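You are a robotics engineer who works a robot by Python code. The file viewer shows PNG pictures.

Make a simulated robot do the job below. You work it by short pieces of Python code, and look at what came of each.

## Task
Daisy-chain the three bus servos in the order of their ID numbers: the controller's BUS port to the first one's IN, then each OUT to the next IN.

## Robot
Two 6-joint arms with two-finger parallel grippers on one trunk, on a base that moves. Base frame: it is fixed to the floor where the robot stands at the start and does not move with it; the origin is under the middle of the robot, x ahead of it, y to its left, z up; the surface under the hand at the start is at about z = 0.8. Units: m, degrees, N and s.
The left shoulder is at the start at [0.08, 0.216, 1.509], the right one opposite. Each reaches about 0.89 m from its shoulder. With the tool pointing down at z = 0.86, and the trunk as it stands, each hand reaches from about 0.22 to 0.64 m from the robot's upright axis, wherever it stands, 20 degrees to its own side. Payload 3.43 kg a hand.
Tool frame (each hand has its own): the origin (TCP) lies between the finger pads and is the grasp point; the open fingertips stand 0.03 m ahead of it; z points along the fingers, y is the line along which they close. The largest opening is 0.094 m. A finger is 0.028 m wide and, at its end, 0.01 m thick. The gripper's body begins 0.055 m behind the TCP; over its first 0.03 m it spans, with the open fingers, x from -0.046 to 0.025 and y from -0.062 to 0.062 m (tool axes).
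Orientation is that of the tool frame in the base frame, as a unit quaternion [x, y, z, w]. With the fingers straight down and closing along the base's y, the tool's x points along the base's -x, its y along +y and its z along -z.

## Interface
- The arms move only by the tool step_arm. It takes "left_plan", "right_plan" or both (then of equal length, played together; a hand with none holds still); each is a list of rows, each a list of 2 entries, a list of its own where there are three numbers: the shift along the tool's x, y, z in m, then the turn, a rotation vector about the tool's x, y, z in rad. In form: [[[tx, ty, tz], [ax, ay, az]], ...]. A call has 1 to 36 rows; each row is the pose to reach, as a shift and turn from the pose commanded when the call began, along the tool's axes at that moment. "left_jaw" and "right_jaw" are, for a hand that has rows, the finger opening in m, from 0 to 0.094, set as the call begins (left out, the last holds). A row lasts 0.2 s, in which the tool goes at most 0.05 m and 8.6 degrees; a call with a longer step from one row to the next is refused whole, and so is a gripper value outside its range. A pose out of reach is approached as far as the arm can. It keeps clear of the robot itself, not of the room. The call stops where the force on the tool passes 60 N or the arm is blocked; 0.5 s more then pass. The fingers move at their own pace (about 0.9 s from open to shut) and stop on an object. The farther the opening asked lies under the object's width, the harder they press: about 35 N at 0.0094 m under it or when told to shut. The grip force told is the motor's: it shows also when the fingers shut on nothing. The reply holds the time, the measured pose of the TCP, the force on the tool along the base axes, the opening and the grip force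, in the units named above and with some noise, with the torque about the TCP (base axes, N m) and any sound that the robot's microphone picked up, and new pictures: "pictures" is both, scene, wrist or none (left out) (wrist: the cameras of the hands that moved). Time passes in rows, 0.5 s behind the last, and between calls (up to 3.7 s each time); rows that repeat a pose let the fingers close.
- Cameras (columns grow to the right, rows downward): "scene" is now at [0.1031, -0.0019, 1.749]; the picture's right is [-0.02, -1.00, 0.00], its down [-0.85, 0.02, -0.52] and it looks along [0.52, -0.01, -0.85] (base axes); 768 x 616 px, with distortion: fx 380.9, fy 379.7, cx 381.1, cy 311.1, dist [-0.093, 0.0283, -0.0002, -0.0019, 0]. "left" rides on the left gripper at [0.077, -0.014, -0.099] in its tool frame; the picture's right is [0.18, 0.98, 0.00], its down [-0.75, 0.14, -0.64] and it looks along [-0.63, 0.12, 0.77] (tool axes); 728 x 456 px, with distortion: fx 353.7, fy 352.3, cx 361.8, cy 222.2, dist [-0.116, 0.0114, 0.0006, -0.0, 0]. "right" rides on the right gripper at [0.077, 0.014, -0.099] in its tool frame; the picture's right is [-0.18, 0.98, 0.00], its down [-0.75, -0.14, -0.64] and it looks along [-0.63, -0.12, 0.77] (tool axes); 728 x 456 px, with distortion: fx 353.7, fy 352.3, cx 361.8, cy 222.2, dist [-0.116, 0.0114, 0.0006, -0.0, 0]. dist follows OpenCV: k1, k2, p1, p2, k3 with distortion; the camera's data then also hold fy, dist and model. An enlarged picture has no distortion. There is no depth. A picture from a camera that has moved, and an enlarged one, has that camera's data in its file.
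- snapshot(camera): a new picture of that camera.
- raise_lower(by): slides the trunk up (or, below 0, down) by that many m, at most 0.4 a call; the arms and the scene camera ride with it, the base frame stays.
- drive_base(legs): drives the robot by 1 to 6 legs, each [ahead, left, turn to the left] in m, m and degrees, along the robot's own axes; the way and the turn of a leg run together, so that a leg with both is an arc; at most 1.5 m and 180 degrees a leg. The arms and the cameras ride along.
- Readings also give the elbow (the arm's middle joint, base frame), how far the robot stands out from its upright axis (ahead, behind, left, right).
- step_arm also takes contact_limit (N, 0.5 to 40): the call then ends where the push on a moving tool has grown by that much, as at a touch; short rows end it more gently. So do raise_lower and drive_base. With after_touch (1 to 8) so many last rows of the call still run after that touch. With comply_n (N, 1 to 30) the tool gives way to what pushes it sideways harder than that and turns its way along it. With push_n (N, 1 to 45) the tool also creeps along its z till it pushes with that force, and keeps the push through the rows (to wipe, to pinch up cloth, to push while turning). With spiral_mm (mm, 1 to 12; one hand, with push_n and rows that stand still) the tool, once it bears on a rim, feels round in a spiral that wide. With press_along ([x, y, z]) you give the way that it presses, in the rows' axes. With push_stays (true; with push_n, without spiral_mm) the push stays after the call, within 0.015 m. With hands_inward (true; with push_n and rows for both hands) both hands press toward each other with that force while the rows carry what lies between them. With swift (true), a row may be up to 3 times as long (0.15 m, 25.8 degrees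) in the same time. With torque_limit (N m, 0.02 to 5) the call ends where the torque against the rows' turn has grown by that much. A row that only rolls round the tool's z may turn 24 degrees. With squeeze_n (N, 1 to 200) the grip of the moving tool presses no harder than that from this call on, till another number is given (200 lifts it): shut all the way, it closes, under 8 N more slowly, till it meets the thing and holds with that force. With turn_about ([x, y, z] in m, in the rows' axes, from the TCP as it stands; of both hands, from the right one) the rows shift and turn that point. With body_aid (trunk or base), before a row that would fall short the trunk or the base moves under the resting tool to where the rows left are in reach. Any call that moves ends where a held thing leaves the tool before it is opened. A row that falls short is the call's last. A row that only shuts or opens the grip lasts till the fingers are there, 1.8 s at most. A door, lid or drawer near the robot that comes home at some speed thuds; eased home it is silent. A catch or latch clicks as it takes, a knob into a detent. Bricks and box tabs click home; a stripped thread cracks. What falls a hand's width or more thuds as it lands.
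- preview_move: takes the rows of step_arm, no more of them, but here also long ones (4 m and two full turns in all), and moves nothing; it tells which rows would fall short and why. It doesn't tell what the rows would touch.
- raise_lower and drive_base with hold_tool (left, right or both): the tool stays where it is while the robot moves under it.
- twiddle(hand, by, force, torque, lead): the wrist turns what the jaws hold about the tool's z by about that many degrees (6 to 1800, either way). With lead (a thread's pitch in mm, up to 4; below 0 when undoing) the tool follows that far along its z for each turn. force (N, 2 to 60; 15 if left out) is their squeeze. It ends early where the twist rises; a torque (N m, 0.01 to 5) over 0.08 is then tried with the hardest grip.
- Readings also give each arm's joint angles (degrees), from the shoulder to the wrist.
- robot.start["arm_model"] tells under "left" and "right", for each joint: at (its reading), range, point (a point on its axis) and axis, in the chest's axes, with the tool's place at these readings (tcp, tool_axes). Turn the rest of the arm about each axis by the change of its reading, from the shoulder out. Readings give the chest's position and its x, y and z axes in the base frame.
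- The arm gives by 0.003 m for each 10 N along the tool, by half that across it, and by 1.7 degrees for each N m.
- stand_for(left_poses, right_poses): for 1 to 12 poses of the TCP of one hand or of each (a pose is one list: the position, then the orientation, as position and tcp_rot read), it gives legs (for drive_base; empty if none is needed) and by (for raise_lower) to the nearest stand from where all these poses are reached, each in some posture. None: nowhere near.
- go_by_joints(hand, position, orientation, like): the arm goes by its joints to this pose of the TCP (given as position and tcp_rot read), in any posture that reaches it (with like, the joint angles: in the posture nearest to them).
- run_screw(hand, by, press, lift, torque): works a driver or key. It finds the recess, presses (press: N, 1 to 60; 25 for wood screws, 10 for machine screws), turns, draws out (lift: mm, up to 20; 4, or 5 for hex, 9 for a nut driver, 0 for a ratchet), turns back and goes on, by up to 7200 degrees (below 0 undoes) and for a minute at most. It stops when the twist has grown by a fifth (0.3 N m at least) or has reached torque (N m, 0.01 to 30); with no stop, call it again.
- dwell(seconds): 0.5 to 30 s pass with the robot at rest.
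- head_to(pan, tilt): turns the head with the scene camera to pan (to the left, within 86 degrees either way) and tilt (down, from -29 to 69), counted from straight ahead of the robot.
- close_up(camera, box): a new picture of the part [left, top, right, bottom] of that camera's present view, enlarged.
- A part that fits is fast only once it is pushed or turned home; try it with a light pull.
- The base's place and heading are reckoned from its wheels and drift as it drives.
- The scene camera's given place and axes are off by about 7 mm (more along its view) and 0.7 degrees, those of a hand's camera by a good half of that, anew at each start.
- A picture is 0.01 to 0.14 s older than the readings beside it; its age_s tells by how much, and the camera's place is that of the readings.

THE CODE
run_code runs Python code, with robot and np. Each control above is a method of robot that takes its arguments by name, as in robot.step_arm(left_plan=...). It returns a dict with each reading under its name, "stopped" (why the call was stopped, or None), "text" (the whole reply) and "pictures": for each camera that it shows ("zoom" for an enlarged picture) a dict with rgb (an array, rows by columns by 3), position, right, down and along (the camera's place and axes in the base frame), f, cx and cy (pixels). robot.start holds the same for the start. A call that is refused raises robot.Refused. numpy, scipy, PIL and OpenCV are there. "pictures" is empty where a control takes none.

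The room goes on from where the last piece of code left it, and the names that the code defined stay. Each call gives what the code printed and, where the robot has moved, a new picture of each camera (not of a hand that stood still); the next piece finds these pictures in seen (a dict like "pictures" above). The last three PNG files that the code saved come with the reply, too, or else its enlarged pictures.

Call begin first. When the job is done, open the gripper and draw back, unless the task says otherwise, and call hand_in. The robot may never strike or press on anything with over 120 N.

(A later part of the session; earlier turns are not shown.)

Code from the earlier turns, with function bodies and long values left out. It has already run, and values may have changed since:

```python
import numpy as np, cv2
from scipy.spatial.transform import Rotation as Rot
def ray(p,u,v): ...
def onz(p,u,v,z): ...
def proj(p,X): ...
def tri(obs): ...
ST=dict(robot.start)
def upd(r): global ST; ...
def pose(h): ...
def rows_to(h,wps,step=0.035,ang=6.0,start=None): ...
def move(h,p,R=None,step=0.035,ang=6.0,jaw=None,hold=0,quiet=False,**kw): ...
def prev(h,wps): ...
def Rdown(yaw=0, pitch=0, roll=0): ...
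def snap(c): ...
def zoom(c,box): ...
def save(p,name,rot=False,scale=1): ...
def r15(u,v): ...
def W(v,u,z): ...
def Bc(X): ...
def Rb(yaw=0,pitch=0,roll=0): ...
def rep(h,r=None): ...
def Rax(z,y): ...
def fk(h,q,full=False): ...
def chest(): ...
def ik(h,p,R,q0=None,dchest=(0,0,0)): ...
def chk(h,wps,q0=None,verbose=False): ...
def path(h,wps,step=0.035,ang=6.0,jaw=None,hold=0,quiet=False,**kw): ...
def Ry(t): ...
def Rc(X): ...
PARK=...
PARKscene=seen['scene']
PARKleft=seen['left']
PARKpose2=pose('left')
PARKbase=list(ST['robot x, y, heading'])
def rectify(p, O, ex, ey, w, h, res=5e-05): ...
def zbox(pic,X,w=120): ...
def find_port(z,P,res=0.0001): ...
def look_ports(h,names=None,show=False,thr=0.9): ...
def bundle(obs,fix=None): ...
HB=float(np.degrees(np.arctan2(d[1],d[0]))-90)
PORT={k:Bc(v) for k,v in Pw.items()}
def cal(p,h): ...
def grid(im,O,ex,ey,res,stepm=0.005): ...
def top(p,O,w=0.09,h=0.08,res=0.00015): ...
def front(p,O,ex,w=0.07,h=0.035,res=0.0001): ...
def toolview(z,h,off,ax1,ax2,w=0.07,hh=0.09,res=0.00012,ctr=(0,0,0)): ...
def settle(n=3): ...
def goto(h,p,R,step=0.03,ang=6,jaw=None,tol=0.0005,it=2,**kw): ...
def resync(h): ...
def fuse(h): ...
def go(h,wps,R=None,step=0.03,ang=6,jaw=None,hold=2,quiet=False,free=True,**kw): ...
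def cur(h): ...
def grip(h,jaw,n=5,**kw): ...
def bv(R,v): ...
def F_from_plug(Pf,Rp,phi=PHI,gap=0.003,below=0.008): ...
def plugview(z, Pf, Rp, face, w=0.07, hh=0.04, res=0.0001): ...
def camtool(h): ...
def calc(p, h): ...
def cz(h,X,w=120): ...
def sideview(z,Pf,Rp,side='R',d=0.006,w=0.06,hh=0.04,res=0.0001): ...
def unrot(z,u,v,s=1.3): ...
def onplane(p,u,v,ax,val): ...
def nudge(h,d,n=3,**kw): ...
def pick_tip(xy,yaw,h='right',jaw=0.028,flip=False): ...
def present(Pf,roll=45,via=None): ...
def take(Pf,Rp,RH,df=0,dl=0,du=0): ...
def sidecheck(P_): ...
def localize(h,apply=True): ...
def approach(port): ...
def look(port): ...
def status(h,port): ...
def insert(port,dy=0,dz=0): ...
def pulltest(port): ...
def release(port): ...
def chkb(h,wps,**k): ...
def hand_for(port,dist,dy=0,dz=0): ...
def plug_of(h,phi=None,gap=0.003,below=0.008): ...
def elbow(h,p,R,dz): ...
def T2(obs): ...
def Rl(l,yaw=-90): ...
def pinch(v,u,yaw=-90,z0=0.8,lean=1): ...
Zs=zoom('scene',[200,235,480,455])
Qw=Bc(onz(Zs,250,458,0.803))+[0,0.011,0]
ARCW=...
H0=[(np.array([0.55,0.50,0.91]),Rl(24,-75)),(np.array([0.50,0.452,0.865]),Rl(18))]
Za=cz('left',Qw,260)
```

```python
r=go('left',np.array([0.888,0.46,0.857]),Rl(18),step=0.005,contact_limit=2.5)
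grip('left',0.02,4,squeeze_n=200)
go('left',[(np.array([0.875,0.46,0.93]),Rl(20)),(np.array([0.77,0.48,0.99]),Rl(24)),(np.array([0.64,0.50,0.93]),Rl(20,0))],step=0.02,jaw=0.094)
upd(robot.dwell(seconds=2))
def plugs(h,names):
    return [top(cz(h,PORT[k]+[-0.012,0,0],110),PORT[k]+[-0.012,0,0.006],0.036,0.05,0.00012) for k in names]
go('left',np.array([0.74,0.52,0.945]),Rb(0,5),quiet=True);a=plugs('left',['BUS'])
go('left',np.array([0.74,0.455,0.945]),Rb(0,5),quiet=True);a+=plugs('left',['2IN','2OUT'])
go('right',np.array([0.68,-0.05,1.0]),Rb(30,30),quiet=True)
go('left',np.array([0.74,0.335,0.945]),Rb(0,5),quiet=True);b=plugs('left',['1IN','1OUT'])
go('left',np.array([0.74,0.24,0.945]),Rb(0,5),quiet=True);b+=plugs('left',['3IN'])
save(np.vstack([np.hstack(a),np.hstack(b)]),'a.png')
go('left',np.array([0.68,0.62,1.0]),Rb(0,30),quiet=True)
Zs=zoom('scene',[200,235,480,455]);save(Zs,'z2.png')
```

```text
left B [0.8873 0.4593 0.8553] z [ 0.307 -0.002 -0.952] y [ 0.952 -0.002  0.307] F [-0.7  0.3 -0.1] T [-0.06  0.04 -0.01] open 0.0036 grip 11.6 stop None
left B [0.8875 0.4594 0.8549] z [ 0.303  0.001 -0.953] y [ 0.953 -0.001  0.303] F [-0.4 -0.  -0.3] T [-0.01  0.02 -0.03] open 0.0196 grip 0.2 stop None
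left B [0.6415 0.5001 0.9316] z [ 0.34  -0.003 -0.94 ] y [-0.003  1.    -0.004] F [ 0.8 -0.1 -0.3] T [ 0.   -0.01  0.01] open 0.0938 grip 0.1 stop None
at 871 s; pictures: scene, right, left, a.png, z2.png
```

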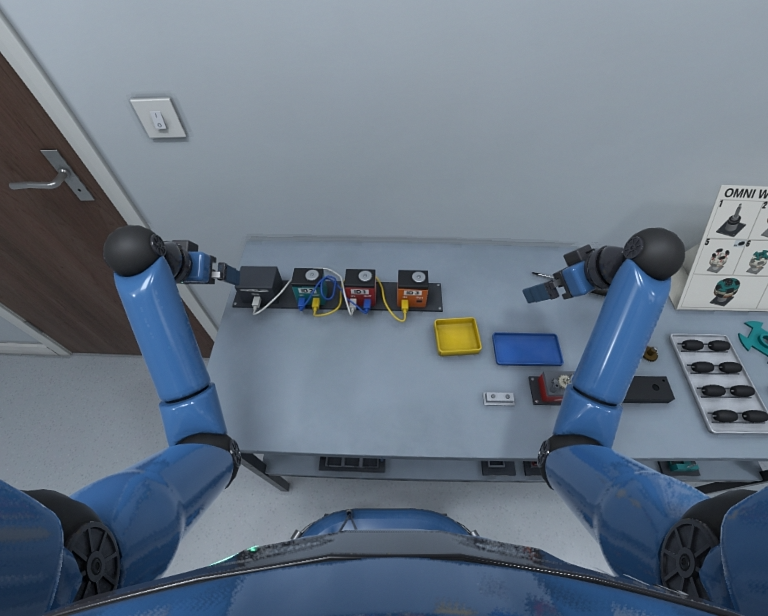

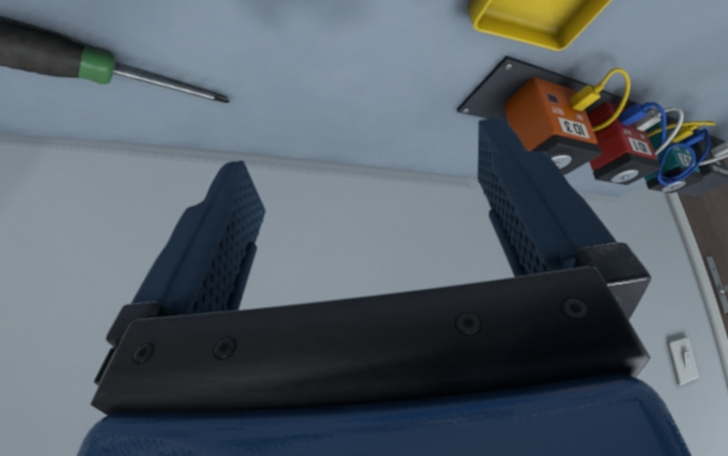

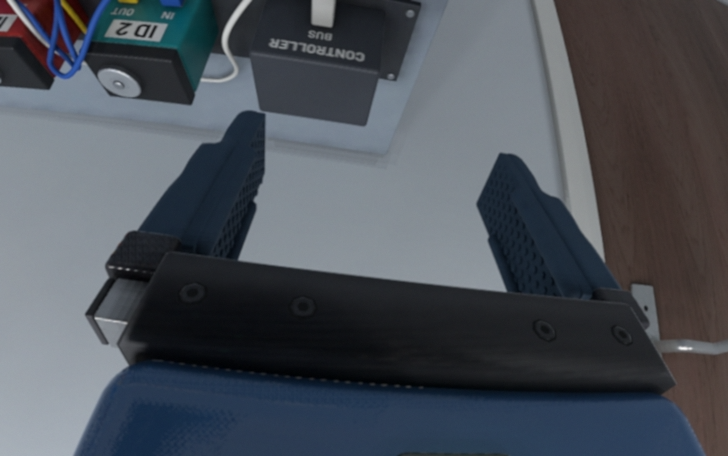

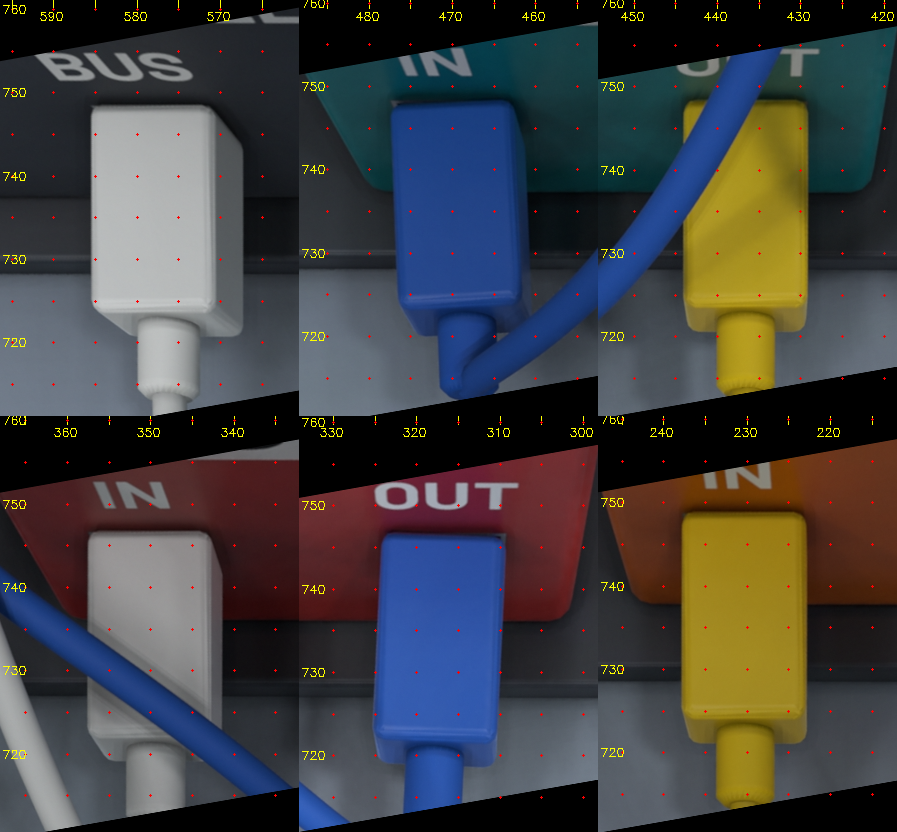

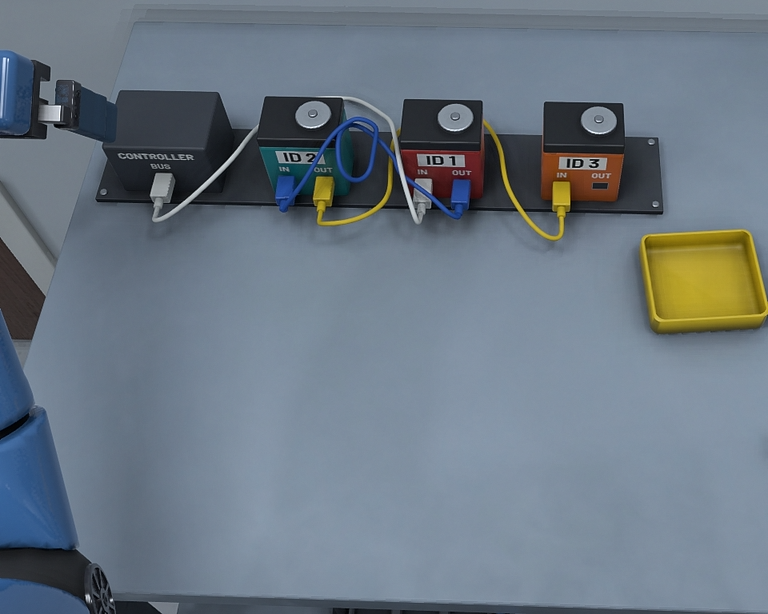

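```python
WORKBASE=list(ST['robot x, y, heading']);print(WORKBASE)
r=upd(robot.raise_lower(by=0.2));upd(robot.dwell(seconds=0.5));resync('left');resync('right');print(ST['chest position'])
go('left',np.array([0.60,0.55,1.12]),Rb(0,25),jaw=0.05)
go('right',np.array([0.62,0.03,1.15]),Rb(35,30))
r=upd(robot.head_to(pan=0,tilt=50));WORKscene=r['pictures']['scene']
def leg_to(x,y):
    d=Rc([x,y,0]);return [float(d[0]),float(d[1]),0]
r=upd(robot.drive_base(legs=[leg_to(-0.0908,0.2382)]))
r=upd(robot.drive_base(legs=[[0,0,88],[0,0,86]]))
print(r['stopped'],ST['robot x, y, heading'])
```

```text
[0.2016, 0.2, -18.0]
[0.2025, 0.1988, 1.5067]
left B [0.6008 0.5504 1.1205] z [ 0.425  0.004 -0.905] y [-0.003  1.     0.003] F [0.5 0.4 0.5] T [ 0.02 -0.    0.02] open 0.0499 grip 0.2 stop None
right B [0.6219 0.0289 1.1483] z [ 0.407  0.29  -0.866] y [-0.574  0.819  0.004] F [-0.3 -0.1  0.4] T [0.01 0.   0.02] open 0.0943 grip 0.1 stop None
None [-0.0806, 0.2327, 152.7]
at 889 s; pictures: scene, right, left
```

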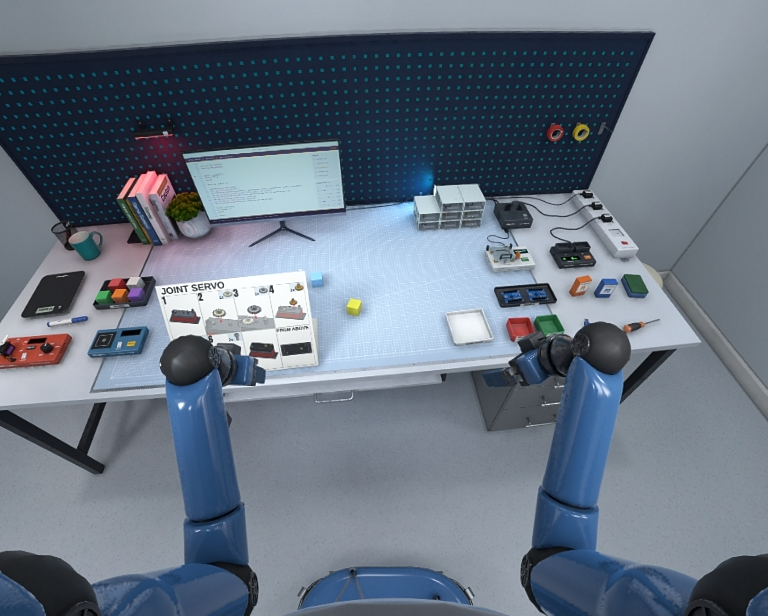

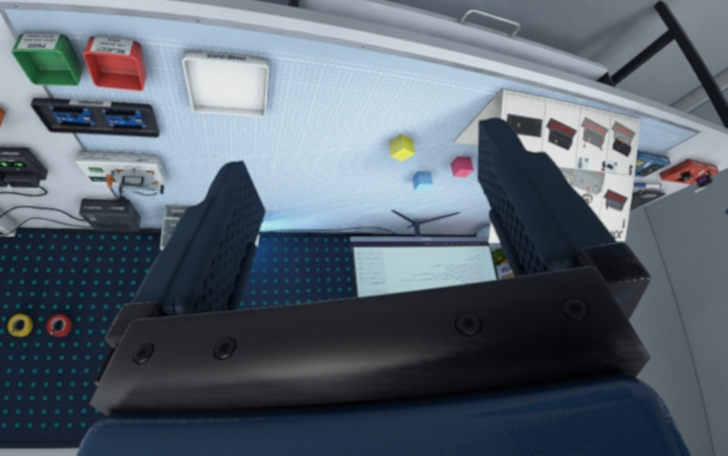

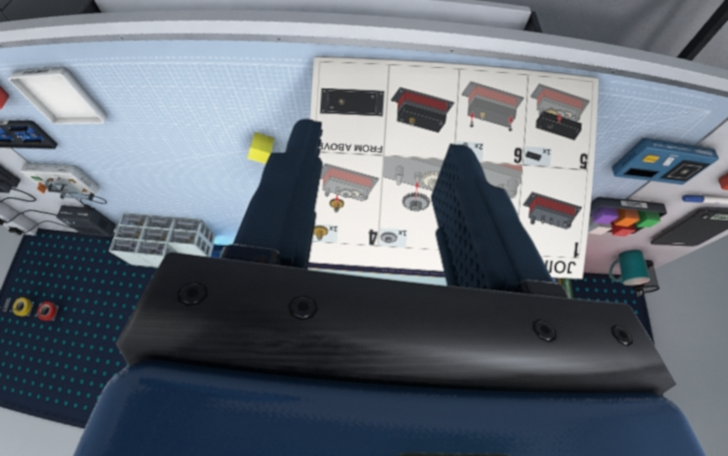

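```python
def Rc2(X,base):
    x,y,h=base; return Rot.from_euler('z',-h,degrees=True).apply(np.array(X)-[x,y,0])
ref={n:Rc2(onz(PARKscene,u,v,z),PARKbase) for n,(u,v,z) in dict(TR=(405,337,1.015),BR=(407,437,0.755),BL=(248,448,0.755)).items()};print(ref)
s=seen['scene'];lp=cal(seen['left'],'left')
now={n:Rc(onz(s,u,v,z)) for n,(u,v,z) in dict(TR=(305,270.5,1.015),TL=(156,286,1.015),BR=(318,366,0.755)).items()};print(now)
print(Rc(onz(lp,313,57,0.755)),Rc(onz(lp,599,78,0.755)))
print(Rc2(PARK['pose'][0],PARK['base']),PARK['chest'])
```

```text
{'TR': array([ 0.6546, -0.0564,  1.015 ]), 'BR': array([ 0.5087, -0.0693,  0.755 ]), 'BL': array([0.4745, 0.3564, 0.755 ])}
{'TR': array([0.8892, 0.2124, 1.015 ]), 'TL': array([0.8318, 0.6236, 1.015 ]), 'BR': array([0.7367, 0.1929, 0.755 ])}
[0.7391 0.2039 0.755 ] [0.684  0.6245 0.755 ]
[0.6216 0.1536 1.0131] [-0.3917, 0.123, 1.4323]
at 889 s; pictures: none, as the robot has not moved
```

```python
def Rbase(): return Rot.from_euler('z',ST['robot x, y, heading'][2],degrees=True)
def fromR(p):
    x,y,h=ST['robot x, y, heading'];return Bc(Rbase().apply(p)+[x,y,0])
r=upd(robot.drive_base(legs=[[0,0,3.3]]));upd(robot.dwell(seconds=0.5));resync('left');resync('right')
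Rrel=Rot.from_euler('z',PARKbase[2],degrees=True).inv()*PARKpose2[1];prel=Rc2(PARKpose2[0],PARKbase);print(prel)
Rmid=Rot.from_euler('z',-HB-17.5,degrees=True)*Rot.identity()
R1=Rbase()*Rdown(0,25);R2=Rbase()*Rdown(0,5)*Rot.from_euler('z',-95,degrees=True);R3=Rbase()*Rrel
print(np.degrees((R2.inv()*R3).magnitude()))
wp=[(fromR([0.54,0.22,1.15]),R1),(fromR([0.635,0.16,1.15]),R2),(fromR(prel+[0.005,0,0]),R3)]
chkb('left',wp);go('left',wp)
print(Rc(pose('left')[0]))
```

```text
[0.6338 0.1546 1.1129]
31.323223831267267
worst 0.031 at 18 of 21 end [  -5.   66.    0.   12.    5. -104.  100.]
  !! off track left [-0.0006 -0.004   0.0265] 22.641252673691664
t: 895.7
left_position: [-0.7333, 0.356, 1.1394]
left_tcp_rot: [0.815, 0.579, 0.022, 0.024]
left_ft_force: [-0.2, 0.5, 0.2]
left_ft_torque: [0.03, -0.01, 0.0]
left_opening: 0.0499
left_gripper_force: 
left B [-0.8101  0.091   1.1394] z [ 0.065  0.008 -0.998] y [0.998 0.004 0.065] F [-0.4  0.4  0.2] T [0.03 0.   0.  ] open 0.0499 grip 0.0 stop None
[0.6391 0.1586 1.1394]
at 896 s; pictures: scene, right, left
```

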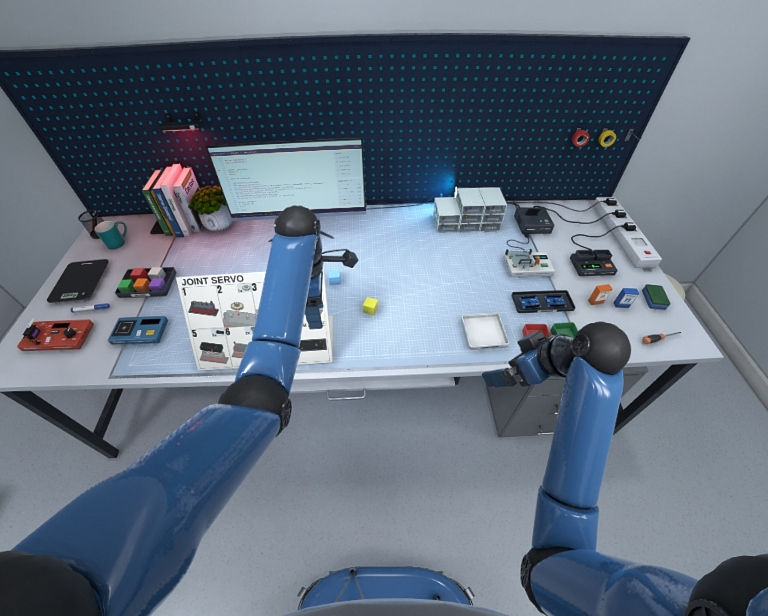

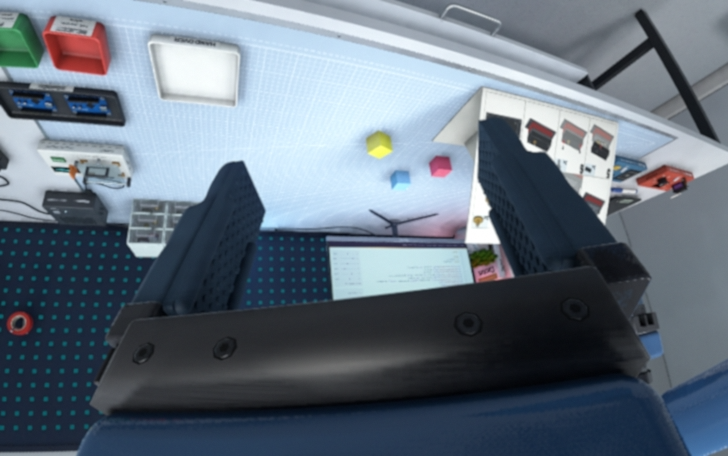

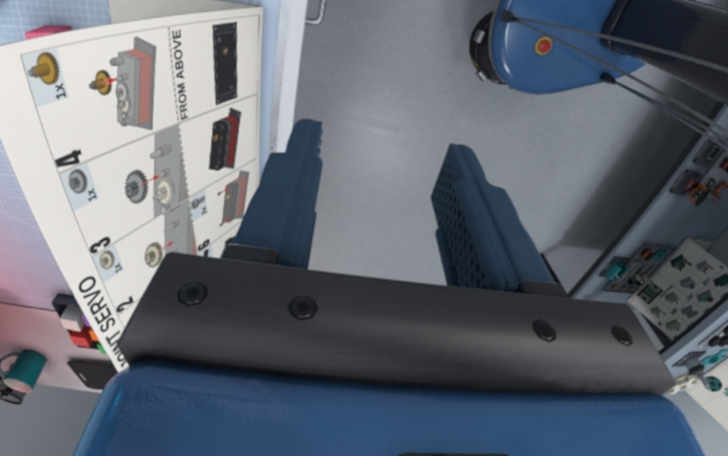

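```python
r=robot.snapshot(camera="scene")
print(r['text'][:1500])
print(PARKbase, WORKBASE)
```

```text
taken
[-0.3905, 0.1225, 155.7] [0.2016, 0.2, -18.0]
at 896 s; pictures: none, as the robot has not moved
```

```python
from PIL import Image
print({k:v for k,v in ST.items() if k!='text'})
s=snap('scene'); 
print(type(s), s.keys() if isinstance(s,dict) else '')
Image.fromarray(np.hstack([s['rgb'],PARKscene['rgb']])).save('a.png')
l=snap('left')
Image.fromarray(np.hstack([l['rgb'],PARKleft['rgb']])).save('b.png')
print(leg_to(PARKbase[0],PARKbase[1]))
```

```text
angles': [14.0, 5.1, 0.0, 125.3, 22.7, -107.7, -35.8], 'right_elbow': [-0.1216, 0.508, 1.1503], 'trunk travel left (down, up)': [-0.838, 0.002], 'robot x, y, heading': [-0.0858, 0.2364, 155.6], 'stands out': [0.698, 0.372, 0.381, 0.374], 'chest position': [-0.0834, 0.2346, 1.5063], 'chest axes': [[-0.912, 0.4102, 0.0], [-0.4102, -0.912, 0.0], [0.0, 0.0, 1.0]], 'head pan, tilt': [0.1, 50.0], 'pictures': {'scene': {'position': array([ 0.1031, -0.0019,  1.749 ]), 'right': array([-0.0249, -0.9997,  0.    ]), 'down': array([-0.8517,  0.0213, -0.5237]), 'along': array([ 0.5235, -0.0131, -0.8519]), 'f': 380.9, 'cx': 381.1, 'cy': 311.1, 'fy': 379.7, 'dist': array([-0.093 ,  0.0283, -0.0002, -0.0019,  0.    ]), 'model': 'radial', 'age_s': 0.037, 'rgb': array([[[ 72,  60,  55],
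        [ 70,  58,  55],
        [ 68,  57,  54],
        ...,
        [152, 164, 176],
        [152, 164, 176],
        [152, 163, 175]],

       [[ 70,  59,  54],
        [ 71,  60,  56],
        [ 67,  57,  53],
        ...,
        [152, 164, 176],
        [152, 163, 175],
        [151, 162, 174]],

       [[ 70,  58,  55],
        [ 70,  59,  55],
        [ 69,  59,  55],
        ...,
        [152, 163, 175],
        [151, 163, 174],
        [151, 163, 174]],

       ...,

       [[ 61, 107, 165],
        [ 62, 109, 166],
        [ 62, 110, 168],
        ...,
        [ 51,  92, 145],
        [ 52,  93, 145],
        [ 53,  94, 146]],

       [[ 61, 108, 166],
        [ 60, 108, 166],
        [ 60, 109, 167],
        ...,
        [ 51,  92, 143],
        [ 52,  92, 143],
        [ 52,  92, 144]],

       [[ 60, 108, 166],
        [ 61, 110, 168],
        [ 61, 110, 168],
        ...,
        [ 50,  91, 141],
        [ 51,  91, 142],
        [ 50,  91, 142]]], shape=(616, 768, 3), dtype=uint8)}, 'right': {'position': array([ 0.3735, -0.2892,  1.1498]), 'right': array([0.1838, 0.983 , 0.0001]), 'down': array([ 0.7533, -0.1409,  0.6424]), 'along': array([ 0.6315, -0.1179, -0.7664]), 'f': 353.7, 'cx': 361.8, 'cy': 222.2, 'fy': 352.3, 'dist': array([-0.116 ,  0.0114,  0.0006, -0.    ,  0.    ]), 'model': 'radial', 'age_s': 0.032, 'rgb': array([[[ 40,  41,  45],
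        [ 39,  40,  45],
        [ 38,  40,  45],
        ...,
        [140, 149, 159],
        [140, 149, 159],
        [139, 148, 158]],

       [[ 42,  44,  48],
        [ 42,  44,  48],
        [ 41,  43,  47],
        ...,
        [140, 148, 158],
        [139, 148, 157],
        [137, 146, 155]],

       [[ 43,  46,  50],
        [ 44,  46,  51],
        [ 43,  45,  49],
        ...,
        [138, 146, 155],
        [140, 148, 157],
        [137, 146, 155]],

       ...,

       [[153, 161, 164],
        [158, 166, 169],
        [166, 173, 175],
        ...,
        [139, 150, 157],
        [139, 150, 157],
        [139, 150, 158]],

       [[139, 148, 152],
        [140, 149, 153],
        [146, 154, 158],
        ...,
        [138, 149, 157],
        [138, 149, 157],
        [138, 149, 157]],

       [[135, 144, 148],
        [133, 144, 148],
        [133, 143, 148],
        ...,
        [138, 150, 157],
        [137, 149, 156],
        [138, 149, 157]]], shape=(456, 728, 3), dtype=uint8)}, 'left': {'position': array([0.5154, 0.2256, 1.1473]), 'right': array([-0.1843,  0.9829, -0.0007]), 'down': array([0.7527, 0.1416, 0.643 ]), 'along': array([ 0.632 ,  0.118 , -0.7659]), 'f': 353.7, 'cx': 361.8, 'cy': 222.2, 'fy': 352.3, 'dist': array([-0.116 ,  0.0114,  0.0006, -0.    ,  0.    ]), 'model': 'radial', 'age_s': 0.049, 'rgb': array([[[130, 142, 158],
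        [131, 144, 159],
        [130, 143, 158],
        ...,
        [141, 146, 154],
        [140, 146, 153],
        [141, 147, 153]],

       [[130, 141, 157],
        [132, 144, 159],
        [132, 144, 159],
        ...,
        [140, 144, 153],
        [141, 146, 154],
        [141, 146, 153]],

       [[131, 142, 158],
        [132, 143, 158],
        [132, 144, 158],
        ...,
        [140, 145, 153],
        [141, 145, 153],
        [142, 147, 154]],

       ...,

       [[145, 153, 160],
        [145, 153, 159],
        [147, 155, 161],
        ...,
        [133, 141, 148],
        [127, 134, 142],
        [117, 124, 132]],

       [[145, 153, 160],
        [146, 154, 161],
        [148, 155, 161],
        ...,
        [135, 143, 150],
        [132, 139, 147],
        [127, 133, 142]],

       [[144, 153, 160],
        [146, 154, 162],
        [147, 154, 160],
        ...,
        [135, 142, 150],
        [134, 141, 150],
        [133, 138, 147]]], shape=(456, 728, 3), dtype=uint8)}}, 'arm_model': {'left': {'at': [2.78, 26.73, 0.0, 79.35, 0.0, -106.09, -2.78], 'range': [[-107.0, 107.0], [-66.0, 124.0], [0.0, 0.0], [2.0, 147.0], [-164.0, 164.0], [-115.0, 115.0], [-172.0, 172.0]], 'point': [[0.0796, 0.2156, 0.1021], [0.0796, 0.2156, 0.0002], [0.1285, 0.218, -0.0969], [0.2756, 0.2252, -0.3068], [0.3833, 0.2304, -0.3142], [0.5906, 0.2404, -0.2543], [0.5906, 0.2404, -0.3243]], 'axis': [[-0.0002, 0.0, 1.0], [0.0485, -0.9988, 0.0], [0.0, 0.0, 0.0], [0.0485, -0.9988, 0.0], [-0.9597, -0.0466, -0.2773], [0.0485, -0.9988, 0.0], [-0.0002, 0.0, 1.0]], 'slides': [False, False, False, False, False, False, False], 'tcp': [0.5906, 0.2404, -0.4593], 'tool_axes': [[-1.0, 0.0, -0.0002], [0.0, 1.0, 0.0], [0.0002, 0.0, -1.0]]}, 'right': {'at': [13.45, 6.46, 0.0, 108.66, -0.01,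 -115.13, -13.45], 'range': [[-107.0, 107.0], [-66.0, 124.0], [0.0, 0.0], [2.0, 147.0], [-164.0, 164.0], [-115.0, 115.0], [-172.0, 172.0]], 'point': [[0.0796, -0.2156, 0.1021], [0.0796, -0.2156, 0.0002], [0.0916, -0.2185, -0.1078], [0.1552, -0.2337, -0.3557], [0.2599, -0.2587, -0.3461], [0.45, -0.3042, -0.2543], [0.4501, -0.3042, -0.3243]], 'axis': [[0.0002, 0.0, -1.0], [-0.2325, -0.9726, 0.0], [0.0, 0.0, 0.0], [-0.2325, -0.9726, 0.0], [0.8805, -0.2105, 0.4248], [-0.2326, -0.9726, 0.0], [0.0002, -0.0001, -1.0]], 'slides': [False, False, False, False, False, False, False], 'tcp': [0.4501, -0.3042, -0.4593], 'tool_axes': [[-1.0, 0.0, -0.0002], [0.0, 1.0, -0.0001], [0.0002, -0.0001, -1.0]]}}, "right joints allow a turn about the tool's z of": [200.0, -130.0], 'left hand out of reach, approached as far as the arm can': 'row 24 (row 24: joint 5 at its end (1 is at the shoulder); short by 0.006 m and 7.0 degrees)', "left joints allow a turn about the tool's z of": [270.0, -70.0], 'right hand out of reach, approached as far as the arm can': 'row 1', 'left_mean force': [-0.22, 0.11, -0.24], 'right_mean force': [-0.2, 0.04, 0.1], 'stopped in row 8 (right hand)': "the force on the tool changed by as much as was asked; the commanded pose now lies on the row's line, as far along as the tool got", 'stopped in row 12 (left hand)': "the force on the tool changed by as much as was asked; the commanded pose now lies on the row's line, as far along as the tool got", 'heard': 'snap', 'stopped in row 10 (left hand)': "the force on the tool changed by as much as was asked; the commanded pose now lies on the row's line, as far along as the tool got", 'stopped in row 17 (left hand)': "the force on the tool changed by as much as was asked; the commanded pose now lies on the row's line, as far along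 as the tool got", 'stopped in row 13 (left hand)': "the force on the tool changed by as much as was asked; the commanded pose now lies on the row's line, as far along as the tool got", 'stopped in row 6 (left hand)': "the force on the tool changed by as much as was asked; the commanded pose now lies on the row's line, as far along as the tool got", 'stopped in row 14 (left hand)': "the force on the tool changed by as much as was asked; the commanded pose now lies on the row's line, as far along as the tool got", 'stopped in row 11 (left hand)': "the force on the tool changed by as much as was asked; the commanded pose now lies on the row's line, as far along as the tool got"}
<class 'dict'> dict_keys(['position', 'right', 'down', 'along', 'f', 'cx', 'cy', 'fy', 'dist', 'model', 'age_s', 'rgb'])
[0.23043271689062683, 0.22959978873336154, 0]
at 896 s; pictures: a.png, b.png
```

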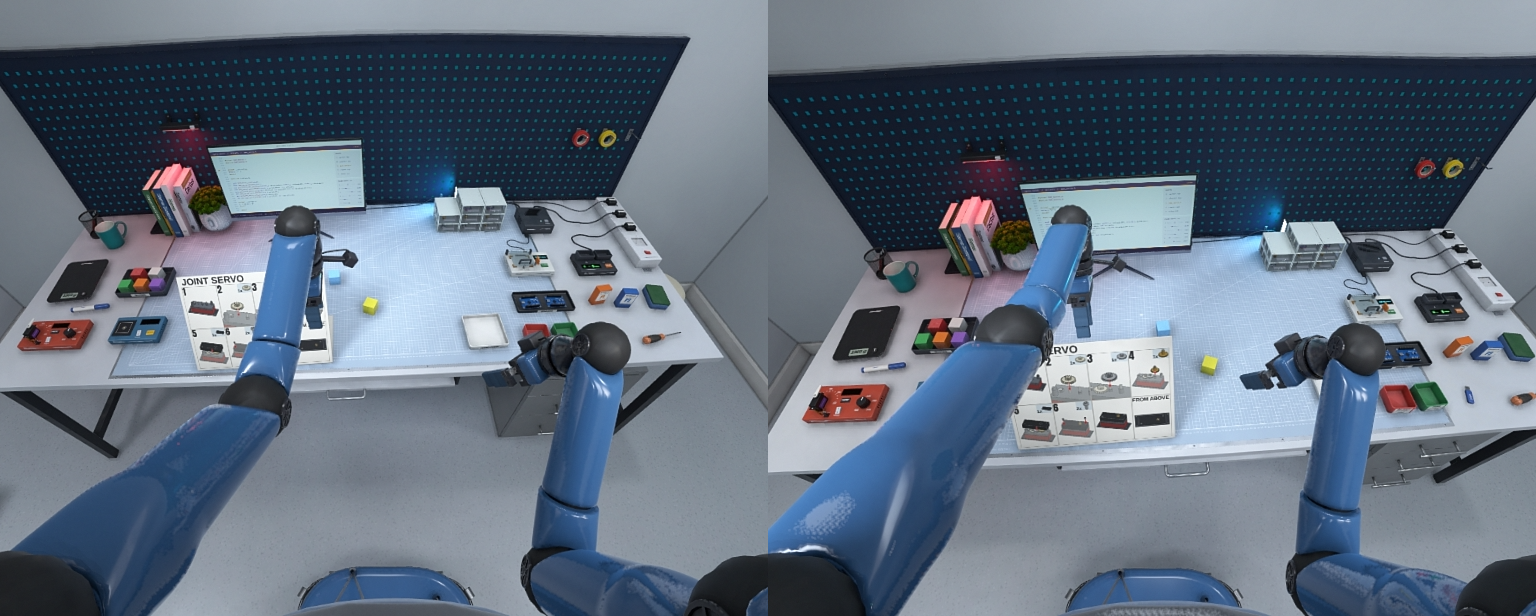

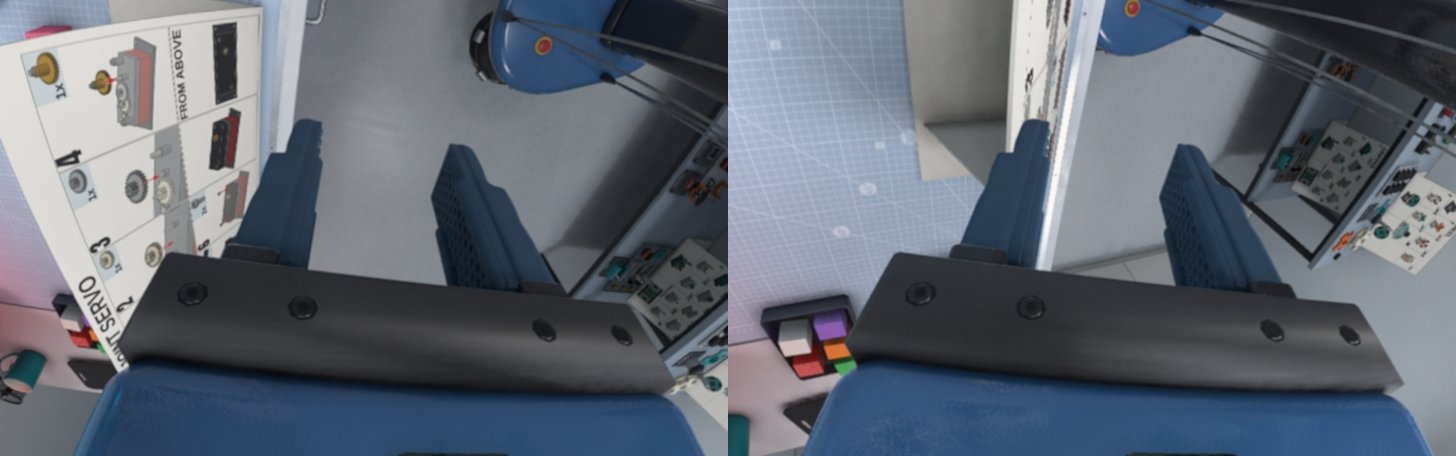

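```python
r=upd(robot.drive_base(legs=[[0,0.218,0],[0.20,0,0]],contact_limit=8))
print(r['stopped'],ST['robot x, y, heading']); resync('left');resync('right')
s=snap('scene')
Image.fromarray(np.hstack([s['rgb'],PARKscene['rgb']])).save('a.png')
z=zoom('scene',[200,280,480,500]); Image.fromarray(z['rgb']).save('b.png')
```

```text
None [-0.3531, 0.1267, 155.6]
at 905 s; pictures: scene, right, left, a.png, b.png
```

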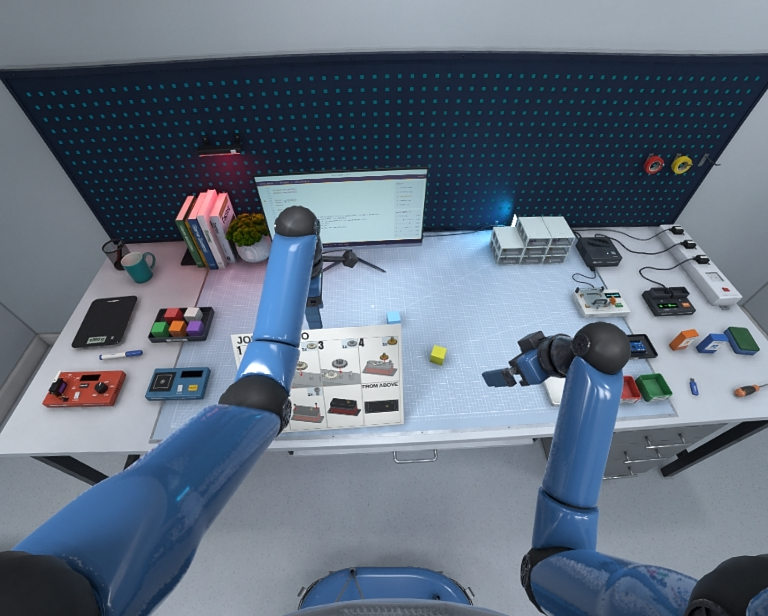

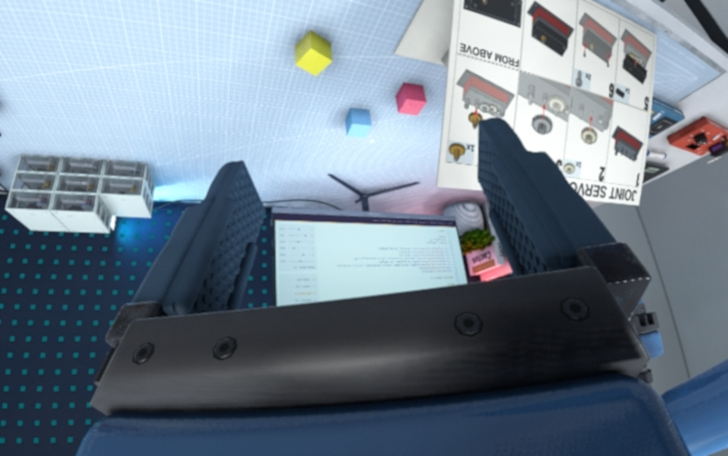

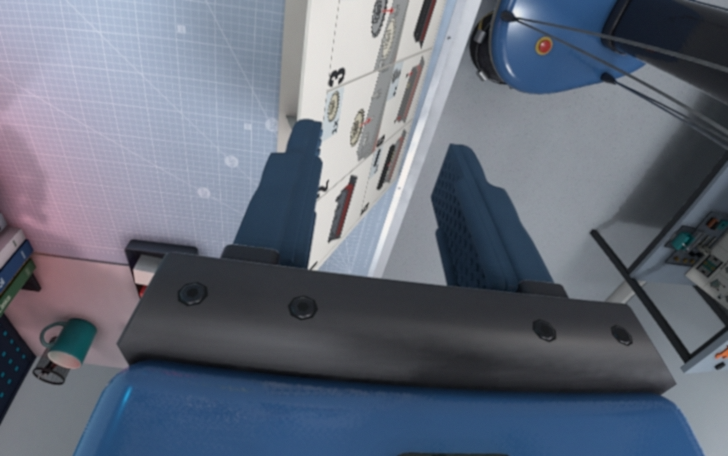

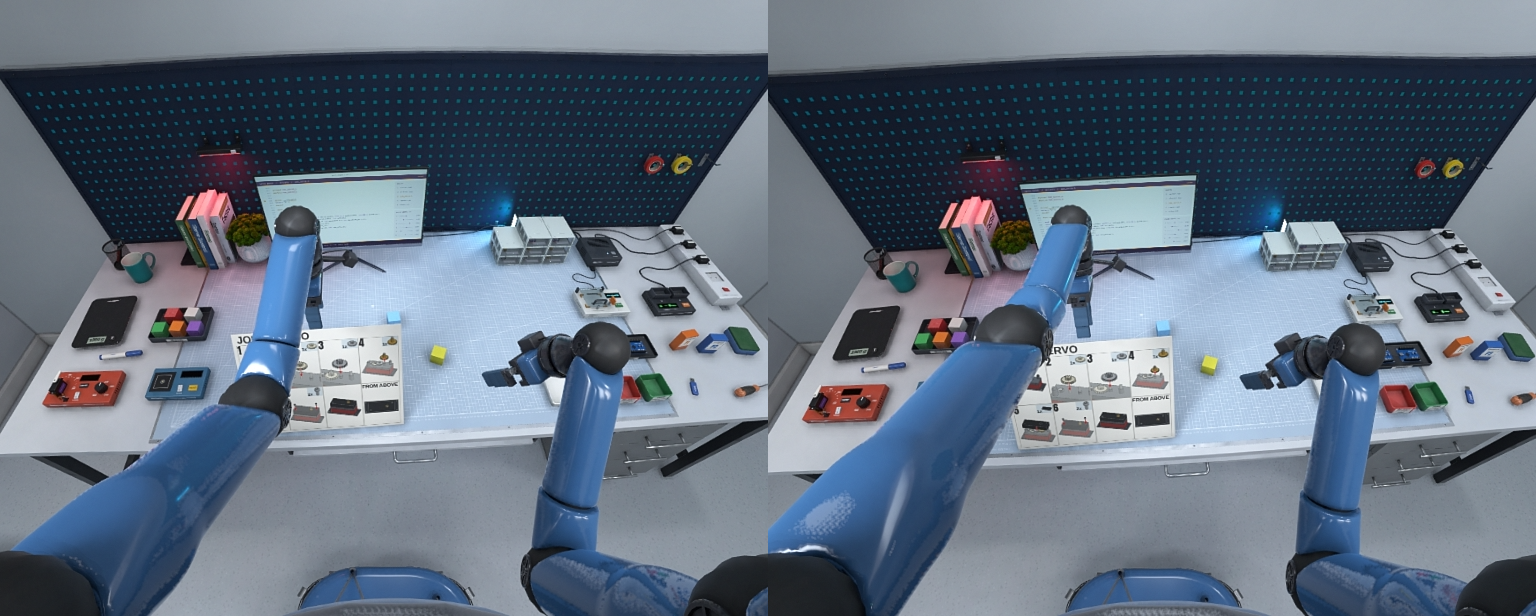

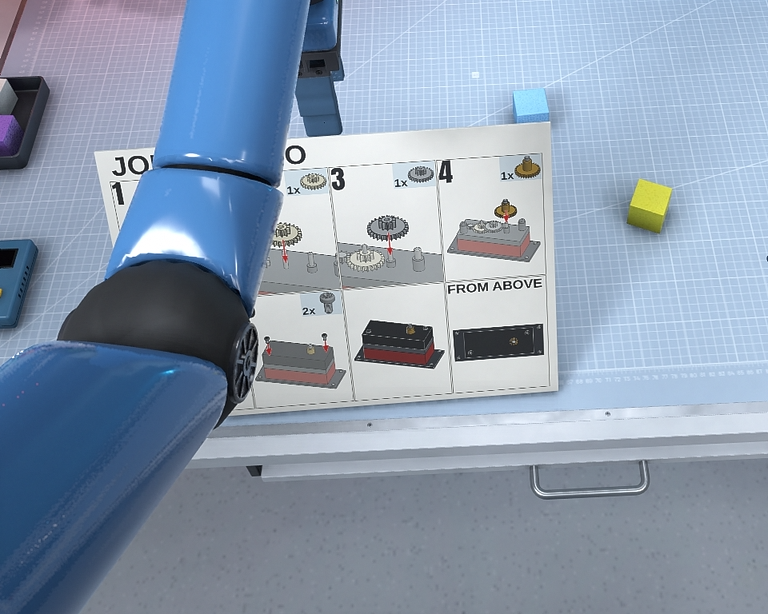

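```python
print('TR',Rc(onz(z,550.5,122,1.02)),'TL',Rc(onz(z,94.5,152,1.02)),'BR',Rc(onz(z,558,390,0.755)))
print('ref TR',Rc2(onz(PARKscene,405,337,1.02),PARKbase),'BR',Rc2(onz(PARKscene,407,437,0.755),PARKbase), PARKscene['position'], s['position'])
import cv2
# registration of table features
def feats(a,b,mask):
    sift=cv2.SIFT_create(4000)
    k1,d1=sift.detectAndCompute(cv2.cvtColor(a,cv2.COLOR_RGB2GRAY),mask);k2,d2=sift.detectAndCompute(cv2.cvtColor(b,cv2.COLOR_RGB2GRAY),mask)
    m=cv2.BFMatcher().knnMatch(d1,d2,k=2);m=[x for x,y in m if x.distance<0.6*y.distance]
    return np.array([k1[x.queryIdx].pt for x in m]),np.array([k2[x.trainIdx].pt for x in m])
mask=np.zeros((616,768),np.uint8);mask[280:440,:220]=255;mask[280:440,640:]=255;mask[300:400,410:470]=255
A,B=feats(s['rgb'],PARKscene['rgb'],mask)
PA=np.array([Rc(onz(s,*a,0.77))[:2] for a in A]);PB=np.array([Rc2(onz(PARKscene,*b,0.77),PARKbase)[:2] for b in B])
M,inl=cv2.estimateAffinePartial2D(PB.astype(np.float32),PA.astype(np.float32),ransacReprojThreshold=0.004)
print(len(A),inl.sum(),M,np.degrees(np.arctan2(M[1,0],M[0,0])))
print('release pt now',M@[0.6216,0.1536,1])
rep('left');print(Rc(pose('left')[0]))
```

```text
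TR [ 0.6896 -0.0435  1.02  ] TL [0.654  0.3712 1.02  ] BR [ 0.5439 -0.0574  0.755 ]
ref TR [ 0.651 -0.056  1.02 ] BR [ 0.5087 -0.0693  0.755 ] [-0.4937  0.1686  1.7541] [-0.4571  0.1692  1.7586]
116 107 [[ 1.      0.0088  0.0363]
 [-0.0088  1.      0.0164]] -0.5064834942432282
release pt now [0.6592 0.1645]
left B [-1.027  -0.1035  1.1384] z [ 0.065  0.008 -0.998] y [0.998 0.002 0.065] F [0.3 0.2 0.1] T [0.01 0.   0.  ] open 0.0499 grip 0.0 stop None
[0.6405 0.1605 1.1384]
at 905 s; pictures: none, as the robot has not moved
```

```python
r=upd(robot.drive_base(legs=[[0.0376,0.011,0]],contact_limit=8))
print(r['stopped'],ST['robot x, y, heading']); resync('left');resync('right')
s=snap('scene')
A,B=feats(s['rgb'],PARKscene['rgb'],mask)
PA=np.array([Rc(onz(s,*a,0.77))[:2] for a in A]);PB=np.array([Rc2(onz(PARKscene,*b,0.77),PARKbase)[:2] for b in B])
M,inl=cv2.estimateAffinePartial2D(PB.astype(np.float32),PA.astype(np.float32),ransacReprojThreshold=0.004)
print(len(A),inl.sum(),M,np.degrees(np.arctan2(M[1,0],M[0,0])))
print('release pt now',M@[0.6216,0.1536,1])
print(Rrel.as_matrix(), prel, PARKpose2, ST['chest position'], ST['left_joint angles'] if 'left_joint angles' in ST else [k for k in ST if 'joint' in k])
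print((Rbase().inv()*pose('left')[1]).as_matrix())
```

```text
None [-0.3935, 0.1298, 155.5]
108 96 [[ 0.9999  0.0066 -0.003 ]
 [-0.0066  0.9999  0.0022]] -0.37753212711120704
release pt now [0.6196 0.1517]
[[ 0.0917 -0.8925 -0.4417]
 [-0.9958 -0.0814 -0.0424]
 [ 0.0019  0.4437 -0.8962]] [0.6338 0.1546 1.1129] (array([-1.0318,  0.2424,  1.1129]), Rotation.from_matrix(array([[ 0.3262,  0.8469,  0.42  ],
                            [ 0.9453, -0.2931, -0.1431],
                            [ 0.0019,  0.4437, -0.8962]]))) [-0.3943, 0.129, 1.5065] [-5.7, 41.5, 0.0, 70.2, 1.2, -115.2, 101.1]
[[ 0.0908 -0.9938 -0.0646]
 [-0.9958 -0.0899 -0.0157]
 [ 0.0098  0.0657 -0.9978]]
at 906 s; pictures: scene, right, left
```

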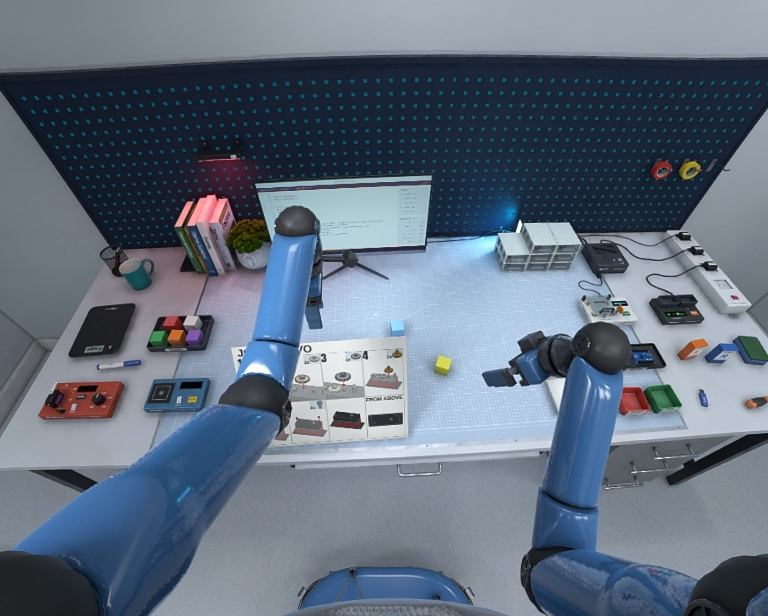

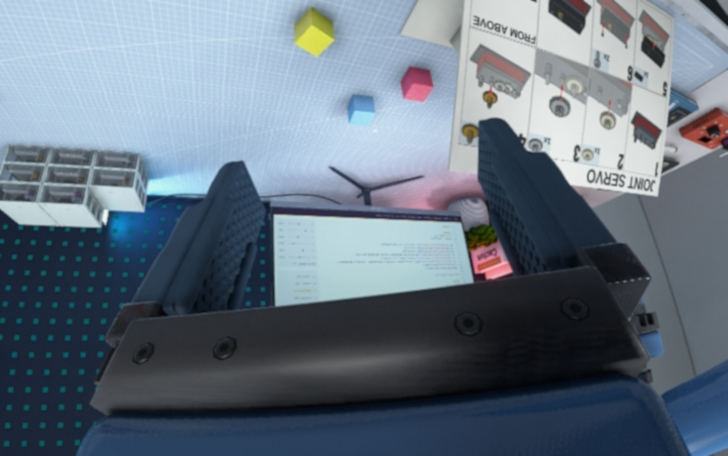

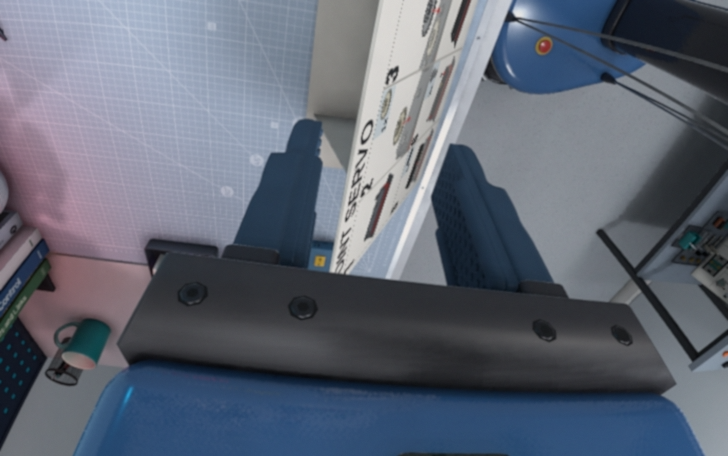

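```python
def RL(l):
    a=Rbase()*Rrel*Rot.from_euler('x',l-26.3,degrees=True)
    b=Rbase()*Rrel*Rot.from_euler('x',-(l-26.3),degrees=True)
    return a if abs(np.degrees(np.arcsin(-(Rbase().inv()*a).as_matrix()[0,2]))-l)<1 else b
def BR_(p): return W(*fromR(np.array(p,float)))
for l in [0,5,10,15,20,26.3]:
    out=[]
    for x,zz in [(0.63,1.11),(0.64,1.14),(0.65,1.14),(0.66,1.14),(0.67,1.14),(0.65,1.12),(0.66,1.12),(0.68,1.12),(0.634,1.113),(0.65,1.10),(0.62,1.088)]:
        q,e=ik('left',BR_([x,0.155,zz]),RL(l)); out.append((x,zz,int(q[3]),int(q[5]),e))
    print(l,out)
```

```text
0 [(0.63, 1.11, 75, -111, 0.0), (0.64, 1.14, 74, -114, 0.0), (0.65, 1.14, 71, -112, 0.0), (0.66, 1.14, 68, -111, 0.0), (0.67, 1.14, 64, -109, 0.0), (0.65, 1.12, 69, -110, 0.0), (0.66, 1.12, 66, -108, 0.0), (0.68, 1.12, 58, -104, 0.0), (0.634, 1.113, 74, -111, 0.0), (0.65, 1.1, 67, -106, 0.0), (0.62, 1.088, 75, -109, 0.0)]
5 [(0.63, 1.11, 69, -113, 0.0), (0.64, 1.14, 68, -115, 0.021), (0.65, 1.14, 65, -114, 0.0), (0.66, 1.14, 61, -113, 0.0), (0.67, 1.14, 57, -111, 0.0), (0.65, 1.12, 63, -111, 0.0), (0.66, 1.12, 59, -110, 0.0), (0.68, 1.12, 50, -105, 0.0), (0.634, 1.113, 68, -113, 0.0), (0.65, 1.1, 60, -108, 0.0), (0.62, 1.088, 70, -111, 0.0)]
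10 [(0.63, 1.11, 62, -115, 0.0), (0.64, 1.14, 59, -115, 0.052), (0.65, 1.14, 57, -115, 0.013), (0.66, 1.14, 54, -114, 0.0), (0.67, 1.14, 49, -111, 0.0), (0.65, 1.12, 56, -113, 0.0), (0.66, 1.12, 51, -110, 0.0), (0.68, 1.12, 40, -105, 0.0), (0.634, 1.113, 61, -115, 0.0), (0.65, 1.1, 53, -109, 0.0), (0.62, 1.088, 63, -113, 0.0)]
15 [(0.63, 1.11, 54, -115, 0.016), (0.64, 1.14, 48, -115, 0.061), (0.65, 1.14, 47, -115, 0.019), (0.66, 1.14, 44, -113, 0.0), (0.67, 1.14, 38, -110, 0.0), (0.65, 1.12, 47, -113, 0.0), (0.66, 1.12, 41, -110, 0.0), (0.68, 1.12, 20, -99, 0.0), (0.634, 1.113, 53, -115, 0.01), (0.65, 1.1, 43, -109, 0.0), (0.62, 1.088, 56, -114, 0.0)]
20 [(0.63, 1.11, 44, -115, 0.013), (0.64, 1.14, 38, -115, 0.045), (0.65, 1.14, 38, -115, 0.003), (0.66, 1.14, 30, -111, 0.0), (0.67, 1.14, 12, -101, 0.005), (0.65, 1.12, 34, -111, 0.0), (0.66, 1.12, 23, -105, 0.0), (0.68, 1.12, 12, -98, 0.057), (0.634, 1.113, 43, -115, 0.005), (0.65, 1.1, 28, -106, 0.0), (0.62, 1.088, 47, -114, 0.0)]
26.3 [(0.63, 1.11, 28, -113, 0.0), (0.64, 1.14, 27, -115, 0.0), (0.65, 1.14, 12, -107, 0.015), (0.66, 1.14, 12, -106, 0.048), (0.67, 1.14, 12, -104, 0.082), (0.65, 1.12, 12, -104, 0.034), (0.66, 1.12, 12, -103, 0.068), (0.68, 1.12, 12, -101, 0.135), (0.634, 1.113, 24, -111, 0.0), (0.65, 1.1, 12, -102, 0.056), (0.62, 1.088, 30, -112, 0.0)]
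at 906 s; pictures: none, as the robot has not moved
```

```python
wps=[([0.655,0.155,1.13],5),([0.658,0.155,1.125],10),([0.656,0.155,1.12],15),([0.648,0.154,1.115],20),([0.632,0.153,1.1129],26.3)]
r=go('left',[(fromR(np.array(p)),RL(l)) for p,l in wps],step=0.01,ang=2.5,contact_limit=6)
print(Rc(pose('left')[0]),(Rbase().inv()*pose('left')[1]).as_matrix(),ST['left_joint angles'],ST['chest position'])
l=snap('left')
Image.fromarray(np.hstack([l['rgb'],PARKleft['rgb']])).save('b.png')
```

```text
left B [-1.056  -0.1042  1.1131] z [ 0.444  0.001 -0.896] y [0.896 0.003 0.444] F [ 0.2 -0.2  0.5] T [0.01 0.03 0.01] open 0.0499 grip 0.0 stop None
[0.6312 0.151  1.1131] [[ 0.0903 -0.8922 -0.4424]
 [-0.9959 -0.0808 -0.0403]
 [ 0.0002  0.4443 -0.8959]] [-5.3, 60.2, 0.0, 25.2, 4.8, -111.4, 101.0] [-0.3915, 0.1287, 1.5075]
at 909 s; pictures: scene, left, b.png
```

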